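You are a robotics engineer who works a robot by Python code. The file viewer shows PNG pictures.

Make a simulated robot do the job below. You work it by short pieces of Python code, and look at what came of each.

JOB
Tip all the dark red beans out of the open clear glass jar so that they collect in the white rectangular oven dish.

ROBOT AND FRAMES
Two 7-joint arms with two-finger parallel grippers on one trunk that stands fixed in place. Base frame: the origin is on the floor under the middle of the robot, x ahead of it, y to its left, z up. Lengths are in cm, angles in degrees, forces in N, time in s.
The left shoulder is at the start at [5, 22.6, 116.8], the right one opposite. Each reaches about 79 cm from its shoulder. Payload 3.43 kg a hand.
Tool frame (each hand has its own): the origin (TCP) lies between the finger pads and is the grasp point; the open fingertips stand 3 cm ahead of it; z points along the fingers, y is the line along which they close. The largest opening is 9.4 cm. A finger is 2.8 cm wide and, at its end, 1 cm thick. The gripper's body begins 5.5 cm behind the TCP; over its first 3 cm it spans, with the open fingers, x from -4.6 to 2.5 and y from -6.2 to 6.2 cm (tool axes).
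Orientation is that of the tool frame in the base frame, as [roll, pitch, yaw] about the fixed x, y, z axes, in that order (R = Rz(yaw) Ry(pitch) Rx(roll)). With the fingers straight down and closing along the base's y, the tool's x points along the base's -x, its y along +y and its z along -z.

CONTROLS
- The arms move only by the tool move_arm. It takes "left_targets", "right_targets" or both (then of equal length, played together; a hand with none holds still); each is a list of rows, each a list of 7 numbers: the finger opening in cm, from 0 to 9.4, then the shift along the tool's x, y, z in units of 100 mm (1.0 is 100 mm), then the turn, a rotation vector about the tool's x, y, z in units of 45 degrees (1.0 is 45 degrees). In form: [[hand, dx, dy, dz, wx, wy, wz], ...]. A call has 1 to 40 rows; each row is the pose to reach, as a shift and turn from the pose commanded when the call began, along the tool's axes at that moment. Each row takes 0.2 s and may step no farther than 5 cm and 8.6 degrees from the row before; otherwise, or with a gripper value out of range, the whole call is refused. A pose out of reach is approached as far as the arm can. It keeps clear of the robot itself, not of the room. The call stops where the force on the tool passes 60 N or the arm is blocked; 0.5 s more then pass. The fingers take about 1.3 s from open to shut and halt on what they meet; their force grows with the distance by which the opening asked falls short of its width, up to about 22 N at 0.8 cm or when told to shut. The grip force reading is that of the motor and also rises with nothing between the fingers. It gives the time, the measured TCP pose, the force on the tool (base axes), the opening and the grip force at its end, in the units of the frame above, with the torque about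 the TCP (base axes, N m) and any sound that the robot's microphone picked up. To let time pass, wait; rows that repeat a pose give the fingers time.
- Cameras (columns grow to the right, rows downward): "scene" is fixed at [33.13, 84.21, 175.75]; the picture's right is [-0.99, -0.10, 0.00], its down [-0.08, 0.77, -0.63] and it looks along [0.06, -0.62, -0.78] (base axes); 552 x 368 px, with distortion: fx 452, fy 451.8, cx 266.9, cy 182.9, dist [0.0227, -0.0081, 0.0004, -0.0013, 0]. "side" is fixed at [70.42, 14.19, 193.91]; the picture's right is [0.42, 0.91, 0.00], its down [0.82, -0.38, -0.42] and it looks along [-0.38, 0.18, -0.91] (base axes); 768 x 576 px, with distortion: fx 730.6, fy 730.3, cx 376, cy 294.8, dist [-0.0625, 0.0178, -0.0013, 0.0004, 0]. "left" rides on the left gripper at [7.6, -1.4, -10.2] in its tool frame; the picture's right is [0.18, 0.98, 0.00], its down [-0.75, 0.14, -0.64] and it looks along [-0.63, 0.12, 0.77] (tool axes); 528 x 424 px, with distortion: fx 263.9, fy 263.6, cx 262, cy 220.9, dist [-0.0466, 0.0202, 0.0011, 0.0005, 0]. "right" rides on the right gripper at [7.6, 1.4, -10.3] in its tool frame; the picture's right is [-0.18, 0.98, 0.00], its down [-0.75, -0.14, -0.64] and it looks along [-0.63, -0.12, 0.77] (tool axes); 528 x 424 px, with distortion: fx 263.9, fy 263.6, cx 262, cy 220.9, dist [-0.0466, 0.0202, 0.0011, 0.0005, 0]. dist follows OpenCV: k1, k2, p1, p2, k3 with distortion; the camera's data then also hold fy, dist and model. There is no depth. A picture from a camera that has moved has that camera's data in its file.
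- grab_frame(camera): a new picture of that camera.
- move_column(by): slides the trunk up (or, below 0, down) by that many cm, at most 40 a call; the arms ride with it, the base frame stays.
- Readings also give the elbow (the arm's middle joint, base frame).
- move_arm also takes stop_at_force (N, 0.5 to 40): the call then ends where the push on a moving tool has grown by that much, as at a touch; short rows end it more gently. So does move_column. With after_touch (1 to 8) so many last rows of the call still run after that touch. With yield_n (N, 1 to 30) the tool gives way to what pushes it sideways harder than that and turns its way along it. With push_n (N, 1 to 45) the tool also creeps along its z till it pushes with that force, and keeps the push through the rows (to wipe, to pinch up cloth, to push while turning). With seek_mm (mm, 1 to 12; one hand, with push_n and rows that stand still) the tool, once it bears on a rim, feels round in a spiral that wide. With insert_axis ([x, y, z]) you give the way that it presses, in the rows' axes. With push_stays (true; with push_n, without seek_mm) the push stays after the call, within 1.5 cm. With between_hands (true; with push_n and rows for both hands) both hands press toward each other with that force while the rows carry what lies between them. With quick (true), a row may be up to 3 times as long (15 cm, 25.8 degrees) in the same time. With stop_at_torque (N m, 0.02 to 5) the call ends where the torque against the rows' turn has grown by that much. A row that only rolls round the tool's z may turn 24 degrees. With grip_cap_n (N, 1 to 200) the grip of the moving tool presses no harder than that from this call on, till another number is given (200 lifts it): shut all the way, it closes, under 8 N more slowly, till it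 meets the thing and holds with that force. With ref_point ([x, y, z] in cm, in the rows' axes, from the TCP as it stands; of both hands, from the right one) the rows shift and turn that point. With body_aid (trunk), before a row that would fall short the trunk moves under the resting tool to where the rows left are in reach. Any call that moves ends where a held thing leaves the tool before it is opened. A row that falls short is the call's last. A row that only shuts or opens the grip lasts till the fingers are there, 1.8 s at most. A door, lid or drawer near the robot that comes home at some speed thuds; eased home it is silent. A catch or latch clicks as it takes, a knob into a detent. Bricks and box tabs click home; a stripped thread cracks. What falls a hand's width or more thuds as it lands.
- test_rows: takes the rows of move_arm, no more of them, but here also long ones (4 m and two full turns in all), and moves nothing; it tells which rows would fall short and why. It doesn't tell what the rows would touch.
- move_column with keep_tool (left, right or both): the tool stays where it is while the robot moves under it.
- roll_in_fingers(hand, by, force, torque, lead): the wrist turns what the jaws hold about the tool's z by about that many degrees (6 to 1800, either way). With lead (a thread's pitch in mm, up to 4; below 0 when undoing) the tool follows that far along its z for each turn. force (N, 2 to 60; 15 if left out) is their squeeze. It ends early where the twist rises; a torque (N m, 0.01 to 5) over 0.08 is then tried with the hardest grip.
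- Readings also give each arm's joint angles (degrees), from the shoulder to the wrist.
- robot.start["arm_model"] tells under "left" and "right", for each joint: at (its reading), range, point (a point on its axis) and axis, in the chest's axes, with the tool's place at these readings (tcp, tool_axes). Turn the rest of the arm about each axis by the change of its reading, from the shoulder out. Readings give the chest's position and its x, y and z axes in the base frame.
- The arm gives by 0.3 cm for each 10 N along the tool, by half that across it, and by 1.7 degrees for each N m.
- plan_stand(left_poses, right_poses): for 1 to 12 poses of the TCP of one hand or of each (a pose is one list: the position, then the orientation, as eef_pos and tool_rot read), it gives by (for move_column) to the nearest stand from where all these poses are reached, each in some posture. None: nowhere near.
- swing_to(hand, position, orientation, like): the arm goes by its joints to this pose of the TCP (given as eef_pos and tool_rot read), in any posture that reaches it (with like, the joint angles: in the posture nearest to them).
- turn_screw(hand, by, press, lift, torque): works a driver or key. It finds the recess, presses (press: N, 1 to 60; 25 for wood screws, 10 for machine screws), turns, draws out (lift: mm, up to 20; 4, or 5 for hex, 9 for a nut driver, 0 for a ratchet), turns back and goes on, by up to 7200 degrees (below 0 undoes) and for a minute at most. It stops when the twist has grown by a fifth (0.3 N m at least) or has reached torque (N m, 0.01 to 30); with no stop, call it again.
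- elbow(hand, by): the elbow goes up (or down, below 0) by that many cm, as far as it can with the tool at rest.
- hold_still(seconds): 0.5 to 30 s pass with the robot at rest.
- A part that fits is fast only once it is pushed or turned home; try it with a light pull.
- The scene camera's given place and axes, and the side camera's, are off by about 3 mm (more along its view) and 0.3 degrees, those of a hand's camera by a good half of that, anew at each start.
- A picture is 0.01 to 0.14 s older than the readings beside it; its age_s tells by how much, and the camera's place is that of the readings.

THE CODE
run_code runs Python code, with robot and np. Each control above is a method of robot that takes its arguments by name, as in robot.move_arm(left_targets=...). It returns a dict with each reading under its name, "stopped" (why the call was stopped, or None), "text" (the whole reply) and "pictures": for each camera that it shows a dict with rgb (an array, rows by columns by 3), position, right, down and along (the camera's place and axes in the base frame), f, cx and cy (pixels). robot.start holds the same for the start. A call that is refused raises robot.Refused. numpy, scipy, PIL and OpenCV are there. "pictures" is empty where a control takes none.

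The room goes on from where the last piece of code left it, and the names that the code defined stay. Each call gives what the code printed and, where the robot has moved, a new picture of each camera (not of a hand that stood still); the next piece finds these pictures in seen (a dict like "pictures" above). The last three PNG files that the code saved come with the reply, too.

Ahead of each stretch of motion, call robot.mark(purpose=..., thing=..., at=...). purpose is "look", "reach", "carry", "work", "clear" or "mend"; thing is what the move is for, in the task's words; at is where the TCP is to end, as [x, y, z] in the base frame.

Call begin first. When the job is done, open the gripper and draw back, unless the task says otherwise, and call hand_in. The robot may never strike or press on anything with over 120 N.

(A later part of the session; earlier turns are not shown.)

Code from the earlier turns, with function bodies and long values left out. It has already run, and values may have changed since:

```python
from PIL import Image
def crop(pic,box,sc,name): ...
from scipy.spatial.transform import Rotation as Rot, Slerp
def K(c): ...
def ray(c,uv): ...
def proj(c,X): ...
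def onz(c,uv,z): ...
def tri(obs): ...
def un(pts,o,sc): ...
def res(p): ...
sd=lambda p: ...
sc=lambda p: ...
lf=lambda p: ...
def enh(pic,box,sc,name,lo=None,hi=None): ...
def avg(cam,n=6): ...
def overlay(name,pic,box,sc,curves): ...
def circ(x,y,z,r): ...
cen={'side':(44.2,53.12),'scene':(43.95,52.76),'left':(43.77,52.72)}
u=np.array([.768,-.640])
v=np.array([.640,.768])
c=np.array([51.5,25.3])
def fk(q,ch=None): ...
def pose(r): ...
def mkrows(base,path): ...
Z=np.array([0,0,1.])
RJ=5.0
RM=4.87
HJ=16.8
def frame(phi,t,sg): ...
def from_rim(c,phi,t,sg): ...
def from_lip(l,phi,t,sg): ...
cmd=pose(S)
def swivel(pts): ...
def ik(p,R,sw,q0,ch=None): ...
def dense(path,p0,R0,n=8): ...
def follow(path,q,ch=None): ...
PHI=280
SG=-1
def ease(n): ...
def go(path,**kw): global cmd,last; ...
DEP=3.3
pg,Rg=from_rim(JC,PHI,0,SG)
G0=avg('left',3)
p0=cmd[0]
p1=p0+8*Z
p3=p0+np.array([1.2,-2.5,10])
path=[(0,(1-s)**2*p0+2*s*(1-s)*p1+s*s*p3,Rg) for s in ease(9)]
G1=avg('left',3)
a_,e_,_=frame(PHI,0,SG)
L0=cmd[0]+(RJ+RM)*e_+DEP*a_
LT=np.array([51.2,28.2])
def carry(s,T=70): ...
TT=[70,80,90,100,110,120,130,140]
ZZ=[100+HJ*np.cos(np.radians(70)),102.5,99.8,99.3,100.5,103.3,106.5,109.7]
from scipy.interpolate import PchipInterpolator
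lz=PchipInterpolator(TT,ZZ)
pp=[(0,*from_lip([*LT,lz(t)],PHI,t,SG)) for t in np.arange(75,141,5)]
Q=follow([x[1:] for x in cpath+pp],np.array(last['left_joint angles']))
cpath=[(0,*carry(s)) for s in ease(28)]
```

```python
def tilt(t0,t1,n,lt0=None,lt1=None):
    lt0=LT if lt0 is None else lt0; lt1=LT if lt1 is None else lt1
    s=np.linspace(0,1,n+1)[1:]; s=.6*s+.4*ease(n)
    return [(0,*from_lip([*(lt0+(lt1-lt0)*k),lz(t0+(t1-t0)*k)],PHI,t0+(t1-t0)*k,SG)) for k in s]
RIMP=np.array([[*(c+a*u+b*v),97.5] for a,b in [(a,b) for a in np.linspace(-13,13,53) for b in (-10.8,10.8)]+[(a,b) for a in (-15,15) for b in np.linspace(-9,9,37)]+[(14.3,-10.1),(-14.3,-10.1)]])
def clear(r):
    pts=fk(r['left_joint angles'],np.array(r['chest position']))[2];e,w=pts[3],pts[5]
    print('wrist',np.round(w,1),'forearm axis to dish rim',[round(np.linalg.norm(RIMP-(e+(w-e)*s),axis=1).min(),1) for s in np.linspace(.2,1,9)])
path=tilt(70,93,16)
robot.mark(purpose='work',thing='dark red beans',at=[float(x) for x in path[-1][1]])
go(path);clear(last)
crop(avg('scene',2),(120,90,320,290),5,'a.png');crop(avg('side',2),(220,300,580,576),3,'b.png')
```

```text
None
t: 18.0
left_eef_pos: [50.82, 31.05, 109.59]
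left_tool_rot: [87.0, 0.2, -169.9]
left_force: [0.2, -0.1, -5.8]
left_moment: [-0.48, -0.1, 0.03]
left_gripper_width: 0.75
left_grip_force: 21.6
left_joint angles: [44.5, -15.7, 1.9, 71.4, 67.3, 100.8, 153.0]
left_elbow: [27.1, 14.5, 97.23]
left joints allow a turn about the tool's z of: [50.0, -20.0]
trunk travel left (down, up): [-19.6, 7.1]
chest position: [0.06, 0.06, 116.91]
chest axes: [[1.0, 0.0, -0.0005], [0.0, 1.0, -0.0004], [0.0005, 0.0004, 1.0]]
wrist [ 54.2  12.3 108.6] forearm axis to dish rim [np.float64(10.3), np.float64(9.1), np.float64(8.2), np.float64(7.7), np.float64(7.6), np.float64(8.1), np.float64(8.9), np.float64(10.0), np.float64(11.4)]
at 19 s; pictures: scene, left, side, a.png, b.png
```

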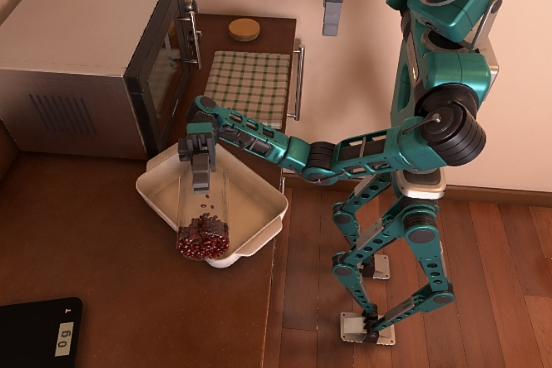

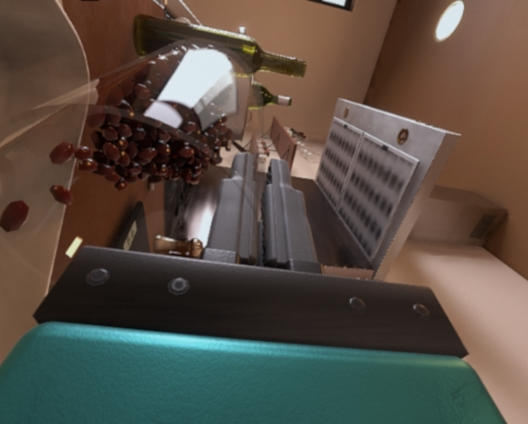

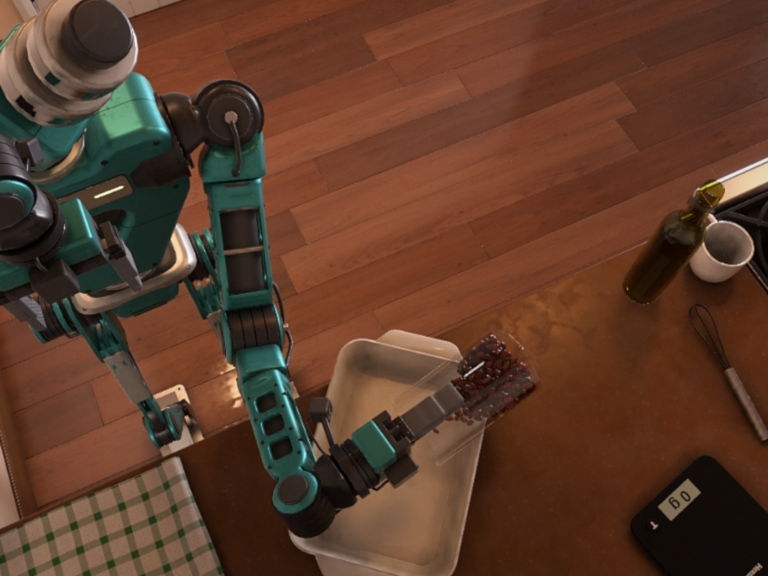

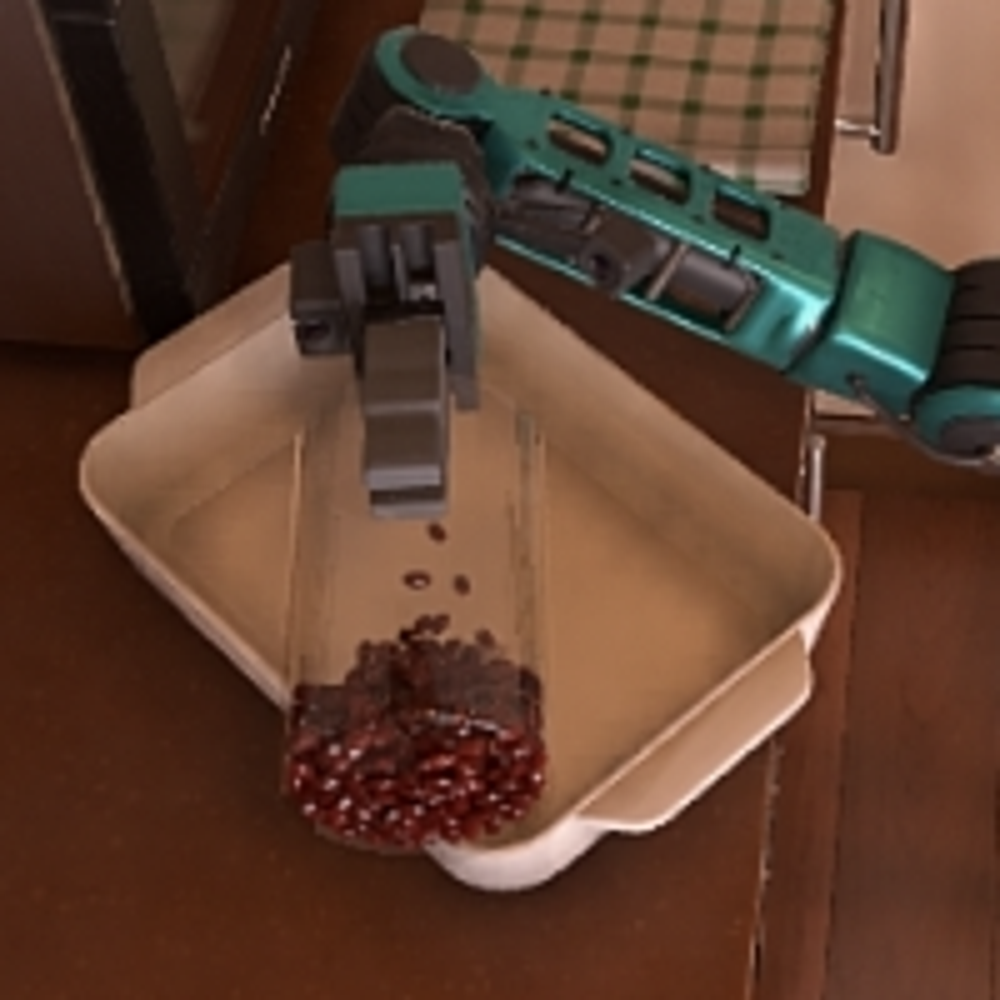

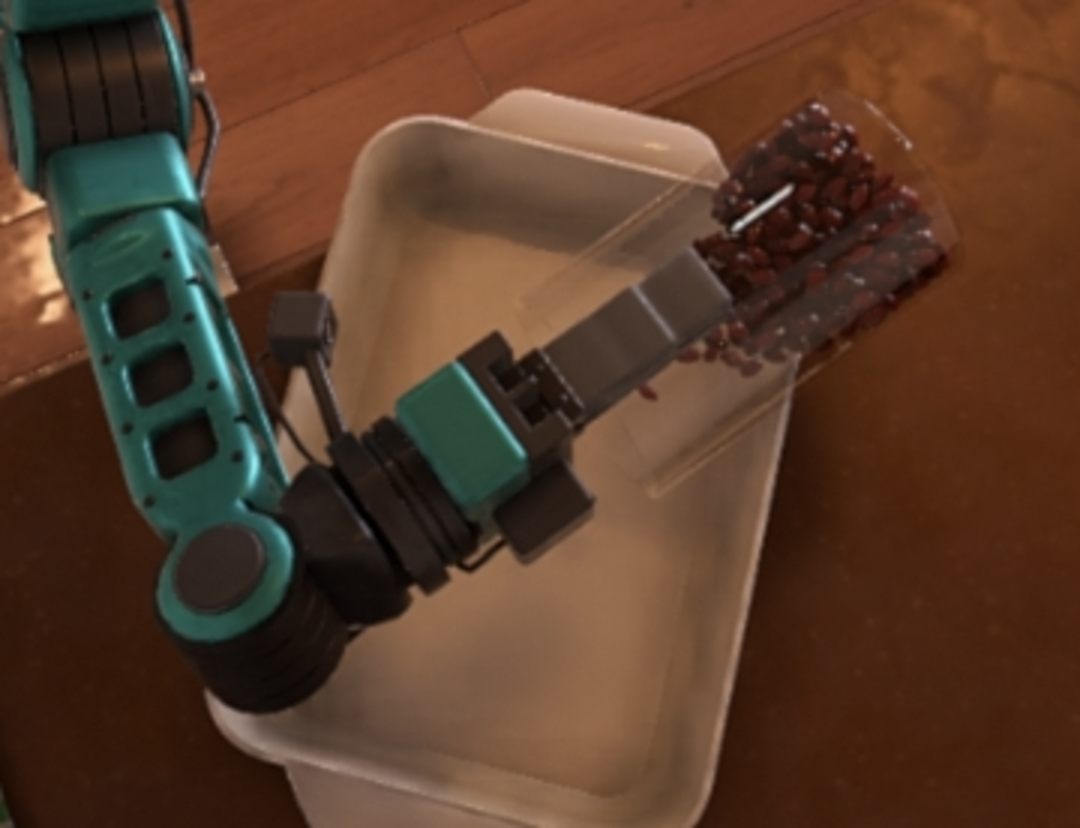

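```python
lz=PchipInterpolator([93,100,105,110,115,120,130,140,150],[float(lz(93)),99.2,99.5,100.8,102.3,103.9,107.1,110.3,113.3])
LT2=np.array([51.3,27.7])
path=tilt(93,113,26,LT,LT2);LT=LT2
robot.mark(purpose='work',thing='dark red beans',at=[float(x) for x in path[-1][1]])
go(path);clear(last)
crop(avg('scene',2),(120,90,320,290),5,'a.png');crop(avg('side',2),(220,300,580,576),3,'b.png')
```

```text
None
t: 24.6
left_eef_pos: [51.5, 26.85, 111.98]
left_tool_rot: [66.9, 0.3, -169.9]
left_force: [0.8, 0.1, -5.4]
left_moment: [-0.42, -0.09, -0.03]
left_gripper_width: 0.78
left_grip_force: 22.2
left_joint angles: [43.5, -12.7, -6.3, 64.5, 55.4, 101.3, 153.5]
left_elbow: [26.9, 15.82, 96.87]
left joints allow a turn about the tool's z of: [70.0, -20.0]
trunk travel left (down, up): [-19.6, 7.1]
chest position: [0.05, 0.06, 116.91]
chest axes: [[1.0, 0.0, -0.0004], [0.0, 1.0, -0.0003], [0.0004, 0.0003, 1.0]]
wrist [ 54.7   9.8 104.6] forearm axis to dish rim [np.float64(9.7), np.float64(8.5), np.float64(7.4), np.float64(6.6), np.float64(5.9), np.float64(5.7), np.float64(5.8), np.float64(6.3), np.float64(7.2)]
at 26 s; pictures: scene, left, side, a.png, b.png
```

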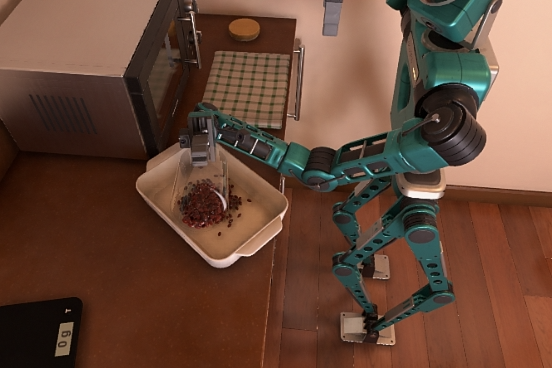

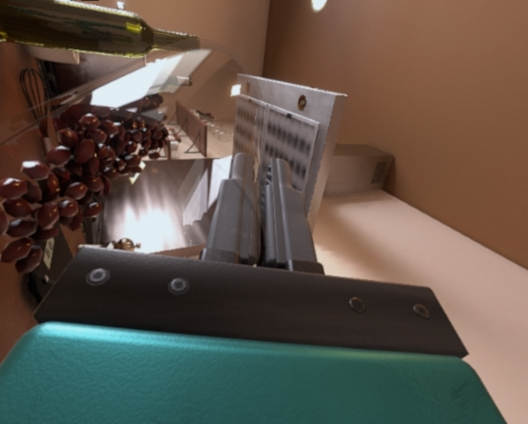

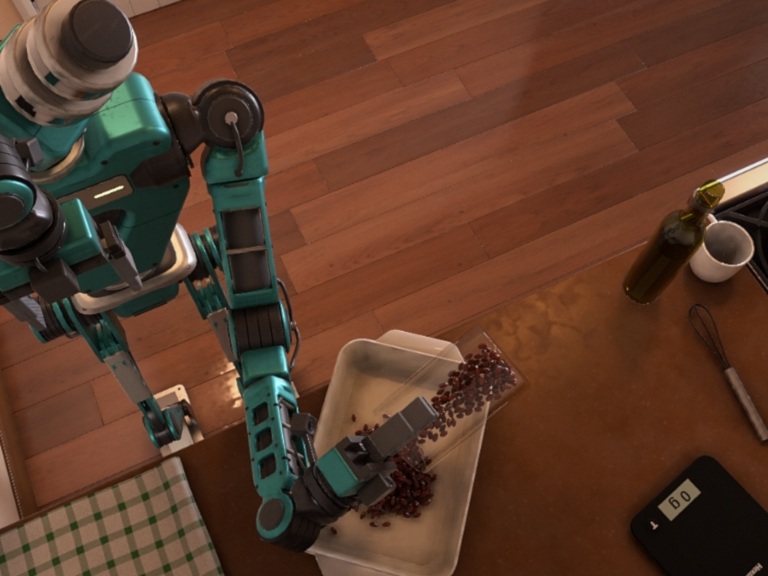

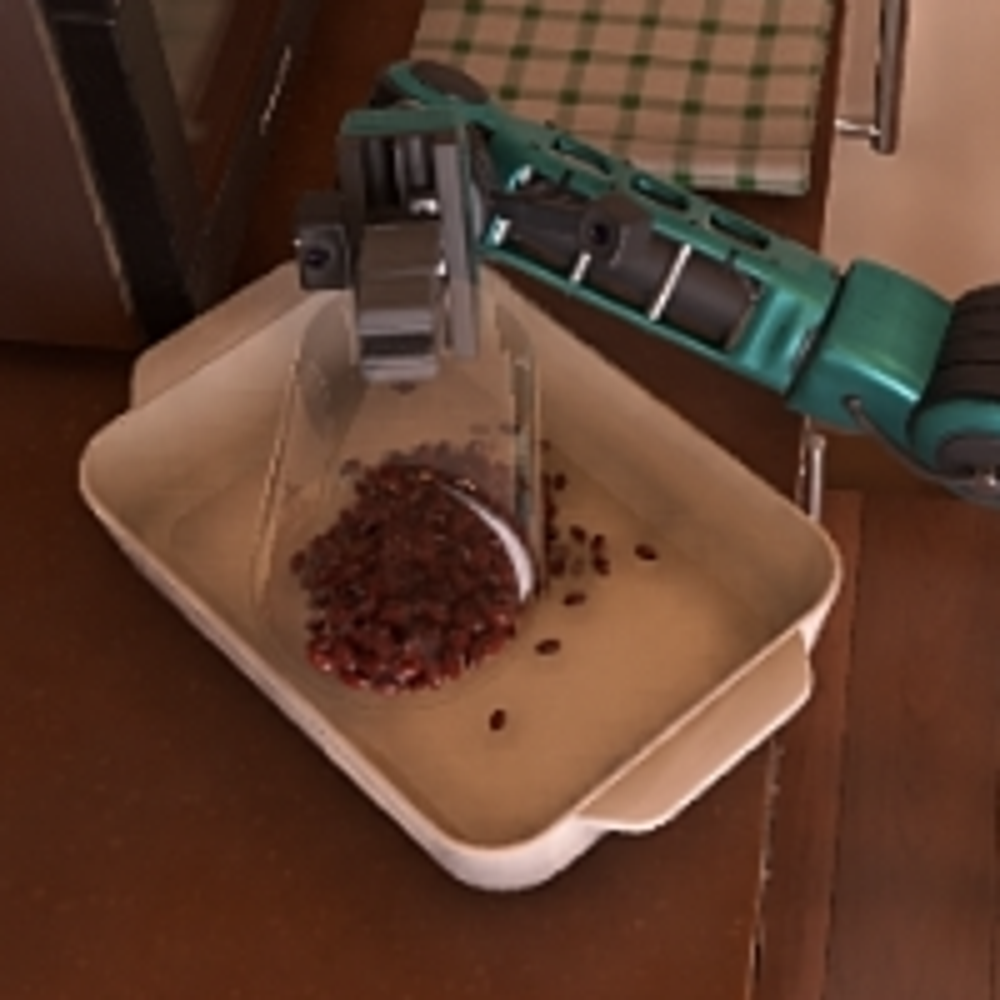

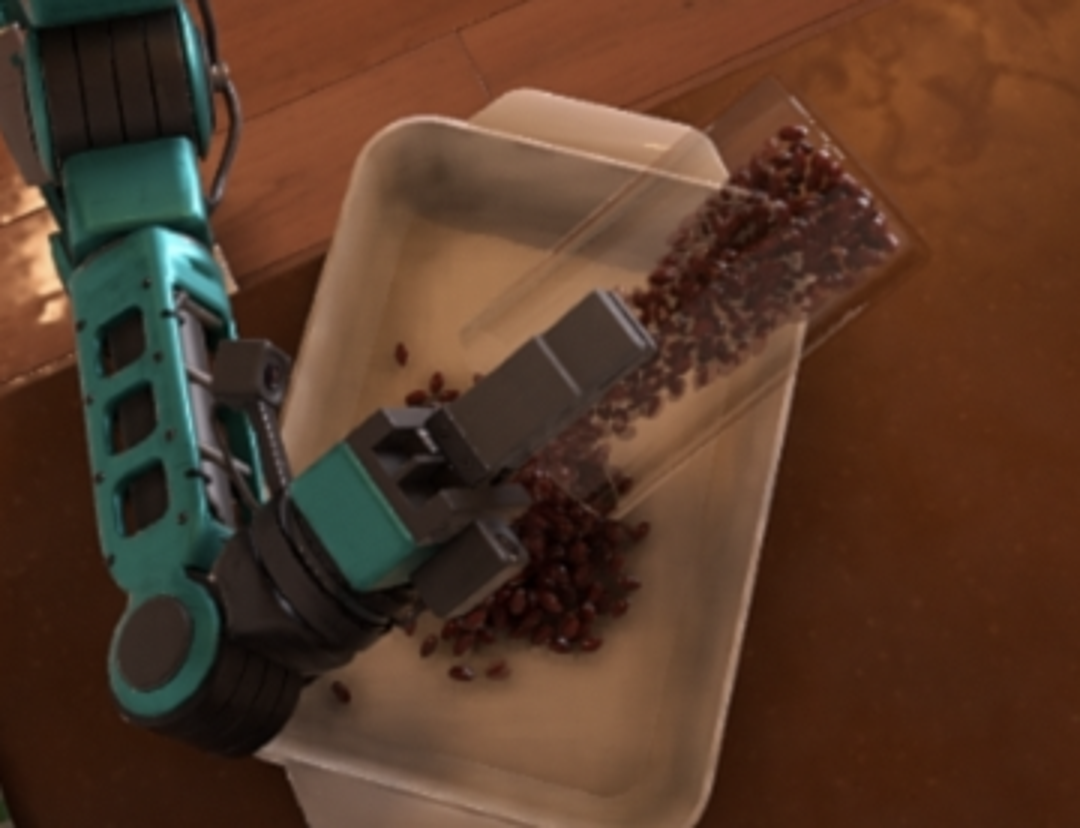

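```python
path=tilt(113,128,22)
robot.mark(purpose='work',thing='dark red beans',at=[float(x) for x in path[-1][1]])
go(path);clear(last)
crop(avg('scene',2),(120,90,320,290),5,'a.png');crop(avg('side',2),(220,300,580,576),3,'b.png')
```

```text
None
t: 31.8
left_eef_pos: [51.91, 24.37, 116.21]
left_tool_rot: [52.1, 0.2, -169.9]
left_force: [1.2, 0.0, -3.6]
left_moment: [-0.3, -0.07, 0.02]
left_gripper_width: 0.75
left_grip_force: 21.8
left_joint angles: [44.0, -9.5, -11.9, 64.7, 47.4, 96.9, 148.8]
left_elbow: [27.35, 17.06, 96.67]
left joints allow a turn about the tool's z of: [90.0, -30.0]
trunk travel left (down, up): [-19.6, 7.1]
chest position: [0.04, 0.05, 116.91]
chest axes: [[1.0, 0.0, -0.0003], [0.0, 1.0, -0.0003], [0.0003, 0.0003, 1.0]]
wrist [ 54.6   9.6 104.7] forearm axis to dish rim [np.float64(8.7), np.float64(7.7), np.float64(6.8), np.float64(6.1), np.float64(5.7), np.float64(5.6), np.float64(5.8), np.float64(6.4), np.float64(7.2)]
at 32 s; pictures: scene, left, side, a.png, b.png
```

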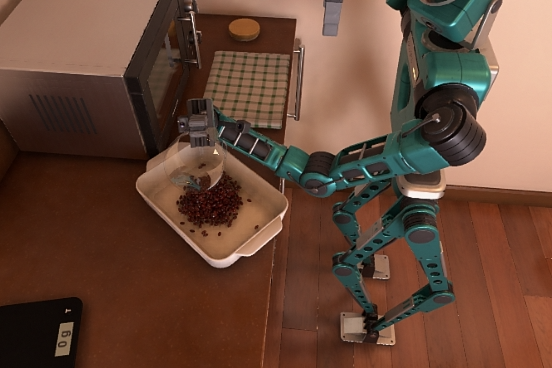

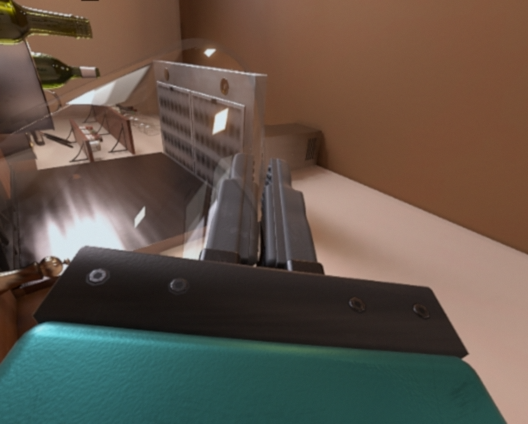

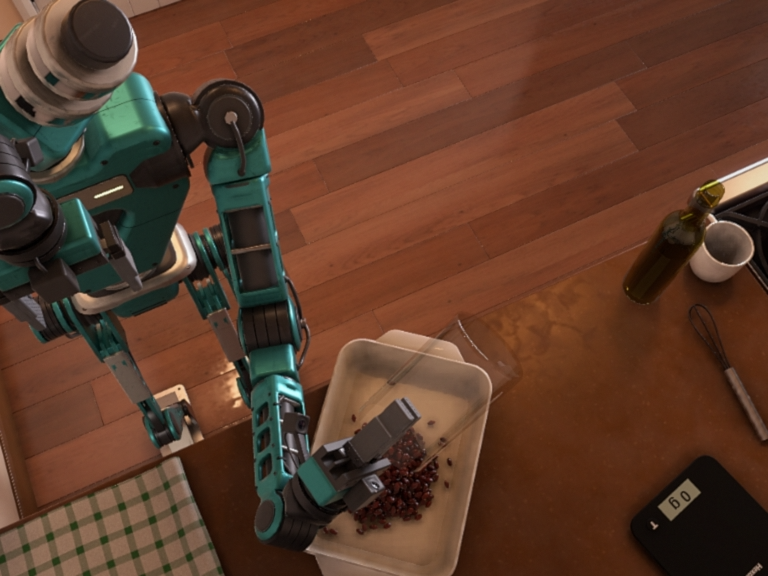

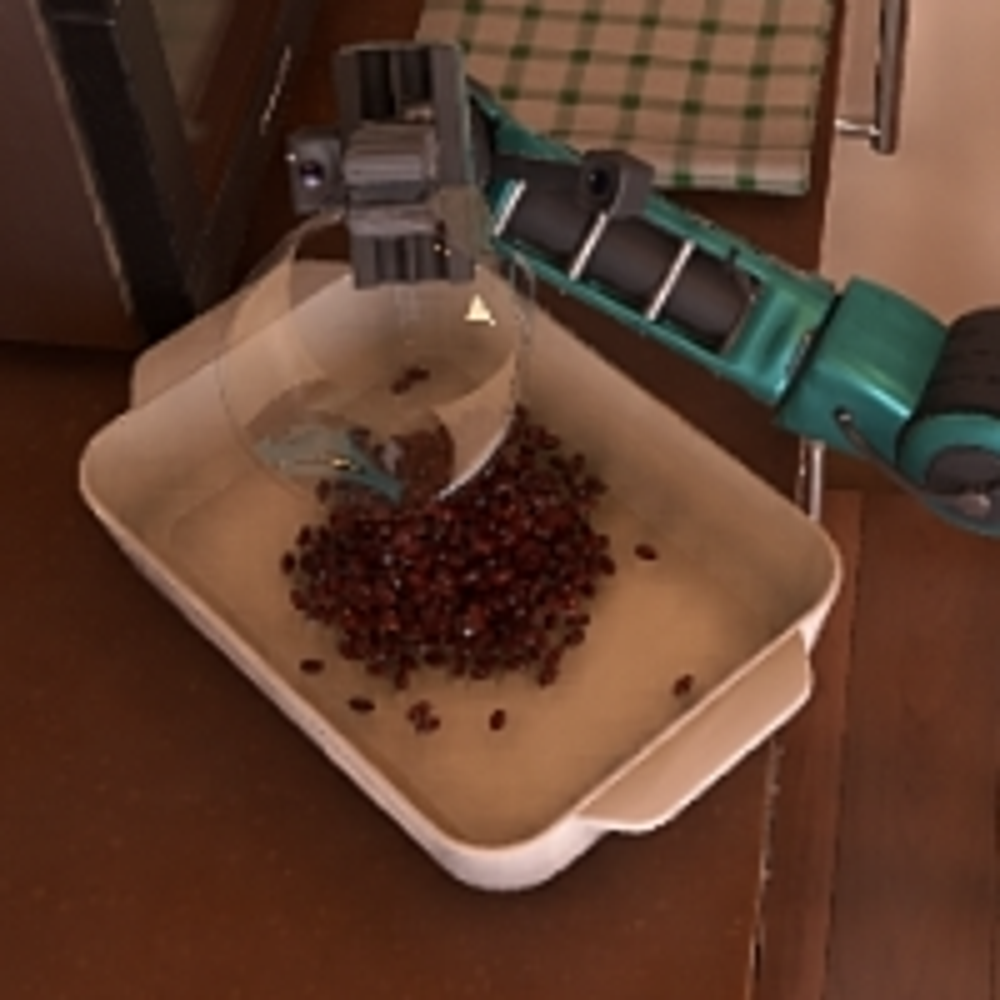

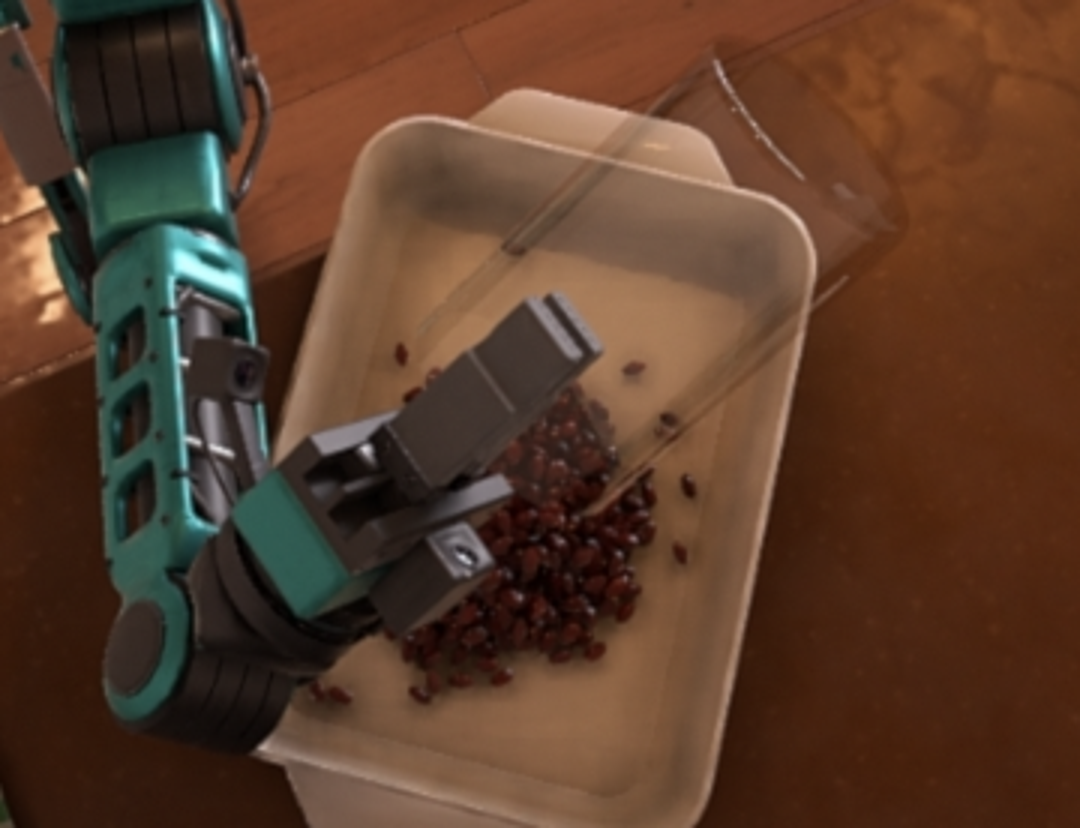

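```python
G2=avg('left',3)
Image.fromarray(np.vstack([G0['rgb'][:300,:330],G2['rgb'][:300,:330]])).resize((660,1200),Image.BICUBIC).save('a.png')
keys=[(128,cmd[0]),(100,from_lip([51.1,28.2,106.8],PHI,100,SG)[0]),(70,from_lip([50,31.5,109.8],PHI,70,SG)[0]),(35,from_lip([47.6,39,115.2],PHI,35,SG)[0]),(6,pg+np.array([.4,-1.2,10])),(0,pg+4*Z),(0,pg)]
ks=np.array([0,.2,.4,.62,.82,.93,1.])
ft=PchipInterpolator(ks,[k[0] for k in keys]);fp=PchipInterpolator(ks,np.array([k[1] for k in keys]))
rpath=[(0,fp(s),frame(PHI,float(ft(s)),SG)[2]) for s in ease(36)]
for (g,p,R),s in list(zip(rpath,ease(36)))[1::2]:
    a_,e_,_=frame(PHI,float(ft(s)),SG);lip=p+(RJ+RM)*e_+DEP*a_
    print(round(float(ft(s))),np.round(p,1),'lip',np.round(lip,1),'heel',np.round(lip-HJ*a_,1),'wrist',np.round(p+19*a_,1))
print(robot.test_rows(left_targets=mkrows(cmd,rpath))['text'])
```

```text
127 [ 51.9  24.5 116.3] lip [ 51.3  27.7 106.4] heel [ 49.   40.9 116.5] wrist [ 54.5   9.5 104.9]
123 [ 51.8  25.  116.4] lip [ 51.3  27.6 106.3] heel [ 48.9  41.5 115.6] wrist [ 54.5   9.4 106. ]
118 [ 51.6  26.  116.6] lip [ 51.3  27.7 106.3] heel [ 48.7  42.3 114.2] wrist [ 54.5   9.5 107.7]
111 [ 51.3  27.4 116.8] lip [ 51.2  27.8 106.4] heel [ 48.5  43.3 112.3] wrist [ 54.4   9.9 110.1]
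102 [ 50.9  29.3 117. ] lip [ 51.1  28.1 106.7] heel [ 48.3  44.3 110.1] wrist [ 54.1  11.  113.2]
91 [ 50.4  31.8 117.4] lip [ 50.9  28.8 107.4] heel [ 48.   45.4 107.8] wrist [ 53.7  13.1 116.9]
80 [ 49.6  35.  117.8] lip [ 50.5  30.1 108.6] heel [ 47.6  46.4 105.6] wrist [ 52.8  16.6 121.1]
67 [ 48.7  38.7 118. ] lip [ 49.9  31.9 110.1] heel [ 47.2  47.2 103.7] wrist [ 51.7  21.4 125.3]
54 [ 47.6  42.9 118.1] lip [ 49.   34.5 112. ] heel [ 46.7  47.9 102.2] wrist [ 50.2  27.7 129.2]
41 [ 46.4  47.1 118.2] lip [ 48.   37.6 114.2] heel [ 46.1  48.4 101.5] wrist [ 48.5  34.9 132.6]
28 [ 45.3  50.8 117.9] lip [ 47.   40.7 116.2] heel [ 45.7  48.4 101.4] wrist [ 46.8  42.  134.7]
15 [ 44.2  54.2 116.7] lip [ 46.   43.9 117.3] heel [ 45.2  48.3 101.1] wrist [ 45.1  49.2 135. ]
7 [ 43.5  56.3 114.9] lip [ 45.3  46.3 117.1] heel [ 44.9  48.2 100.4] wrist [ 43.9  54.1 133.8]
2 [ 43.2  57.3 112.2] lip [ 44.9  47.5 115.1] heel [44.8 48.  98.3] wrist [ 43.3  56.6 131.1]
0 [ 43.   57.7 108.9] lip [ 44.7  48.  112.2] heel [44.7 48.  95.4] wrist [ 43.   57.7 127.9]
0 [ 43.   57.7 106.7] lip [ 44.7  48.  110. ] heel [44.7 48.  93.2] wrist [ 43.   57.7 125.7]
0 [ 43.   57.7 105.2] lip [ 44.7  48.  108.5] heel [44.7 48.  91.7] wrist [ 43.   57.7 124.2]
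0 [ 43.   57.7 104.7] lip [ 44.7  48.  108. ] heel [44.7 48.  91.2] wrist [ 43.   57.7 123.7]
every row is in reach
at 32 s; pictures: scene, side, a.png
```

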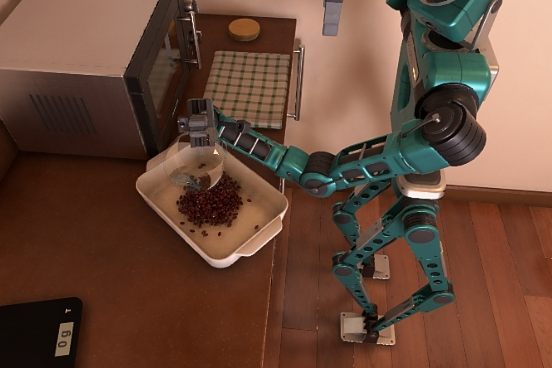

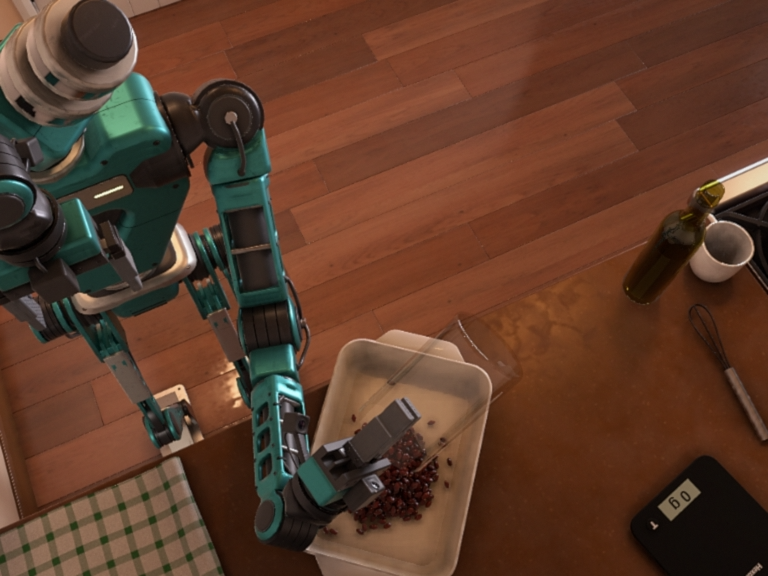

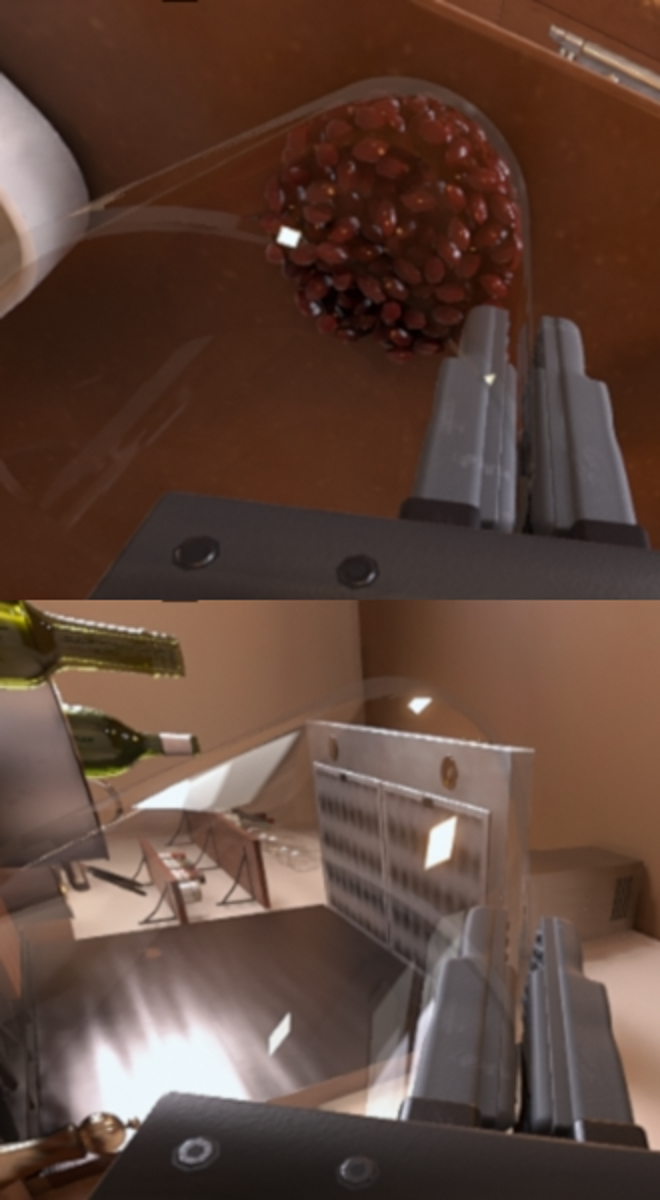

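```python
robot.mark(purpose='carry',thing='open clear glass jar',at=[float(x) for x in pg])
go(rpath);
crop(avg('scene',2),(120,90,320,290),5,'a.png');crop(avg('side',2),(180,250,620,576),2,'b.png')
```

```text
None
t: 39.3
left_eef_pos: [43.19, 57.84, 104.83]
left_tool_rot: [179.9, 0.1, -170.0]
left_force: [-0.5, 0.6, -4.2]
left_moment: [0.15, 0.0, 0.0]
left_gripper_width: 0.74
left_grip_force: 22.0
left_joint angles: [95.3, 10.1, 83.0, 66.0, 87.8, 97.5, 113.4]
left_elbow: [34.47, 29.61, 119.56]
left joints allow a turn about the tool's z of: [280.0, -50.0]
trunk travel left (down, up): [-19.6, 7.1]
chest position: [0.03, 0.07, 116.88]
chest axes: [[1.0, 0.0, -0.0003], [0.0, 1.0, -0.0004], [0.0003, 0.0004, 1.0]]
at 39 s; pictures: scene, left, side, a.png, b.png
```

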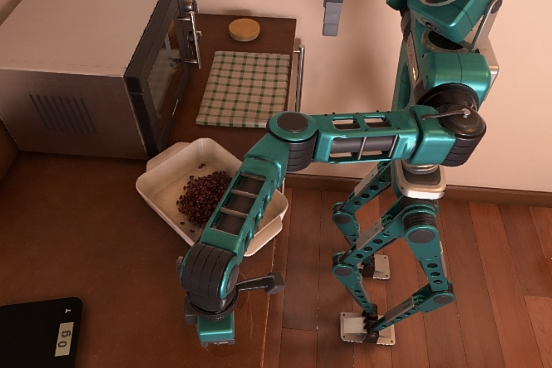

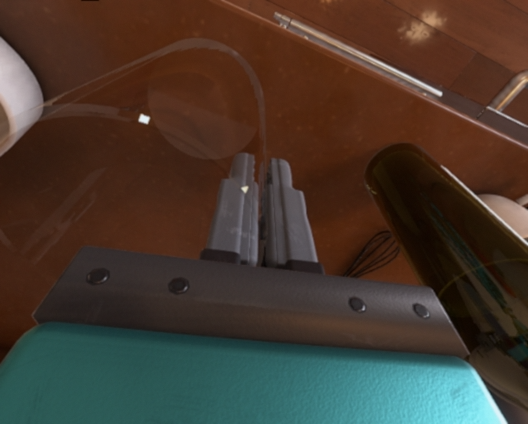

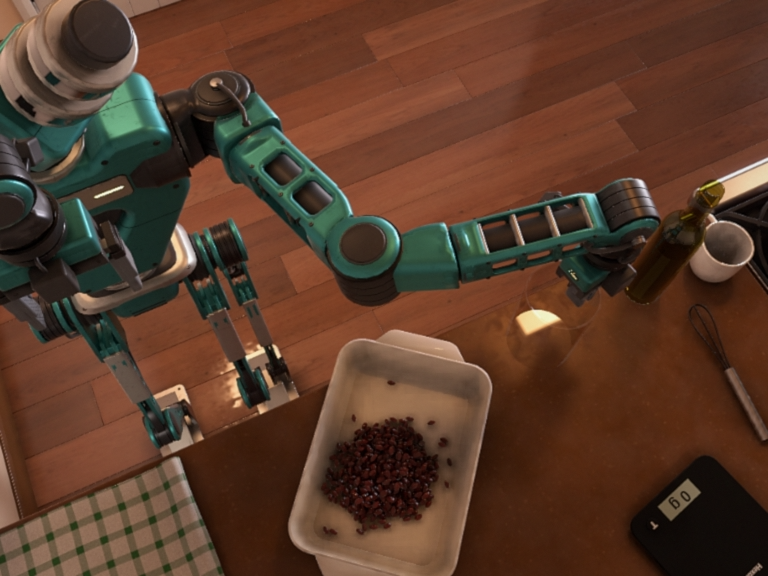

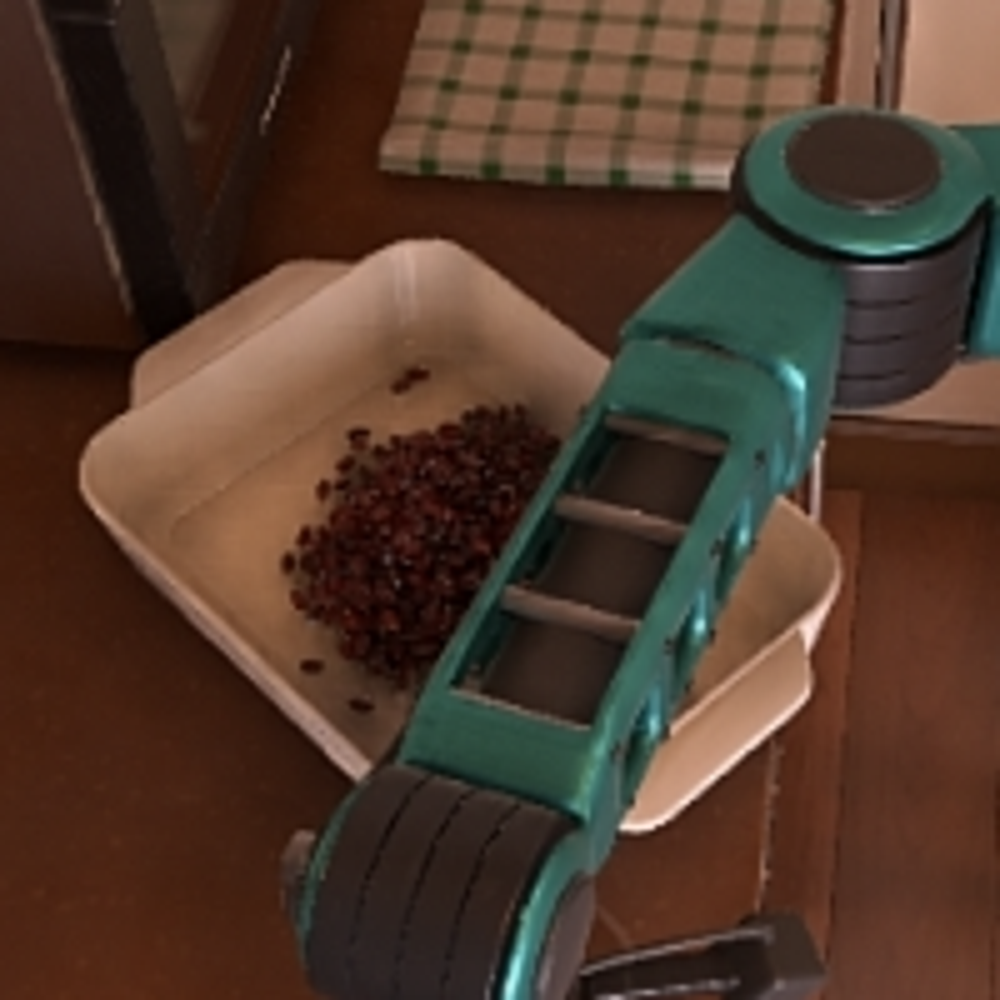

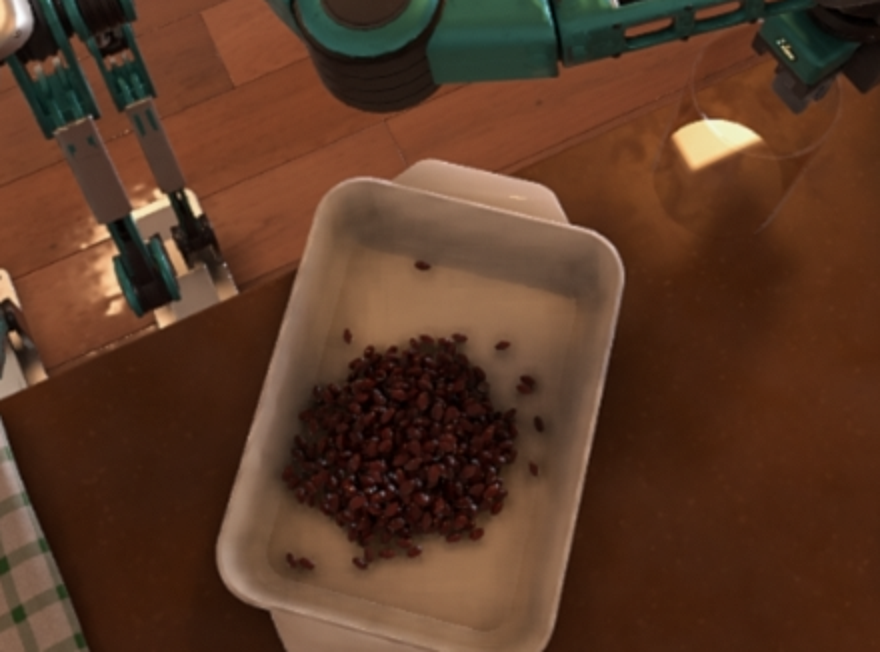

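```python
pd=pg-.3*Z
robot.mark(purpose='carry',thing='open clear glass jar',at=[float(x) for x in pd])
go([(0,pg-.17*Z,Rg),(0,pd,Rg)]);
```

```text
None
t: 39.8
left_eef_pos: [43.18, 57.8, 104.81]
left_tool_rot: [180.0, 0.2, -170.0]
left_force: [-1.7, 1.1, 0.9]
left_moment: [0.02, -0.03, 0.01]
left_gripper_width: 0.74
left_grip_force: 21.6
left_joint angles: [95.3, 10.1, 83.1, 66.1, 87.9, 97.4, 113.4]
left_elbow: [34.36, 29.84, 119.98]
left joints allow a turn about the tool's z of: [280.0, -50.0]
trunk travel left (down, up): [-19.6, 7.1]
chest position: [-0.06, 0.05, 116.85]
chest axes: [[1.0, 0.0, 0.0002], [0.0, 1.0, -0.0001], [-0.0002, 0.0001, 1.0]]
at 40 s; pictures: scene, side
```

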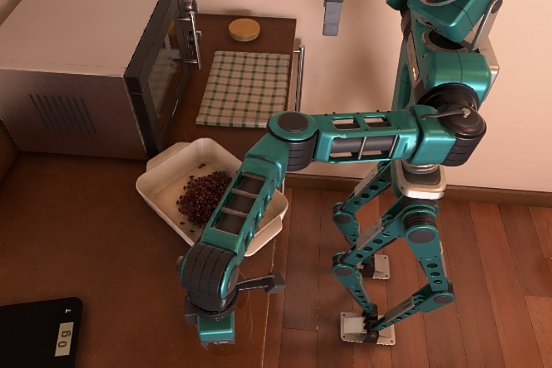

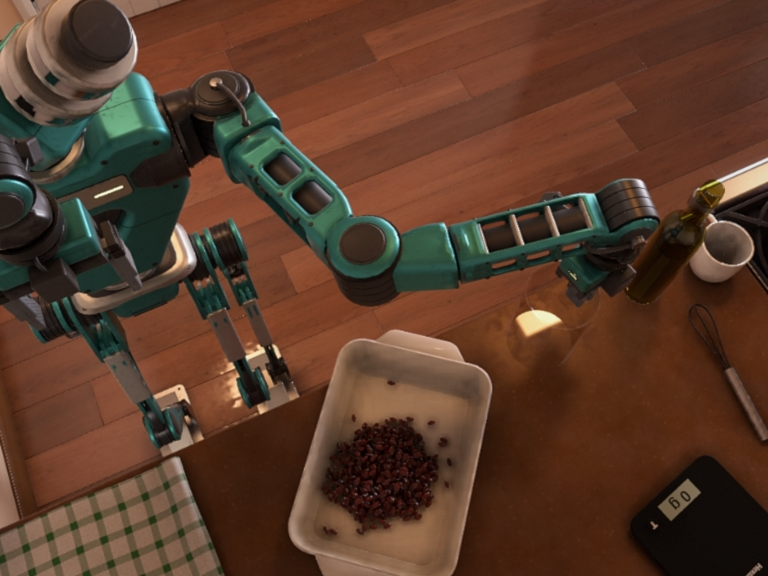

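```python
p0=pd;p1=pd+10*Z;p2=pd+16*Z;p3=pd+np.array([-6,-3,19])
path=[(4,pd,Rg)]
for s in ease(14):
    p=(1-s)**3*p0+3*s*(1-s)**2*p1+3*s*s*(1-s)*p2+s**3*p3
    path.append((4+5.4*float(np.clip((p[2]-112)/9,0,1)),p,Rg))
t=robot.test_rows(left_targets=mkrows(cmd,path))['text'];print(t)
if t.startswith('every'):
    robot.mark(purpose='clear',thing='open clear glass jar',at=[float(x) for x in p3])
    go(path)
    E={k:avg(k,4) for k in ('side','scene')}
    box=(0,200,768,576);crop(E['side'],box,2,'a.png');overlay('a.png',E['side'],box,2,[(circ(*cen['side'],108.1,5.0)[::3],'cyan')])
    crop(E['scene'],(0,0,552,368),2,'b.png');crop(avg('right',2),(0,0,528,300),2,'c.png')
```

```text
every row is in reach
None
t: 44.7
left_eef_pos: [37.13, 54.76, 123.29]
left_tool_rot: [-179.9, 0.1, -170.0]
left_force: [-0.2, 0.1, 0.1]
left_moment: [0.03, 0.0, -0.01]
left_gripper_width: 9.37
left_grip_force: 0.1
left_joint angles: [124.1, 5.4, 83.6, 67.2, 59.2, 104.5, 111.5]
left_elbow: [30.14, 27.5, 133.71]
left joints allow a turn about the tool's z of: [320.0, -60.0]
trunk travel left (down, up): [-19.6, 7.1]
chest position: [-0.04, 0.05, 116.82]
chest axes: [[1.0, 0.0, -0.0001], [0.0, 1.0, -0.0001], [0.0001, 0.0001, 1.0]]
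at 45 s; pictures: scene, left, side, a.png, b.png, c.png
```

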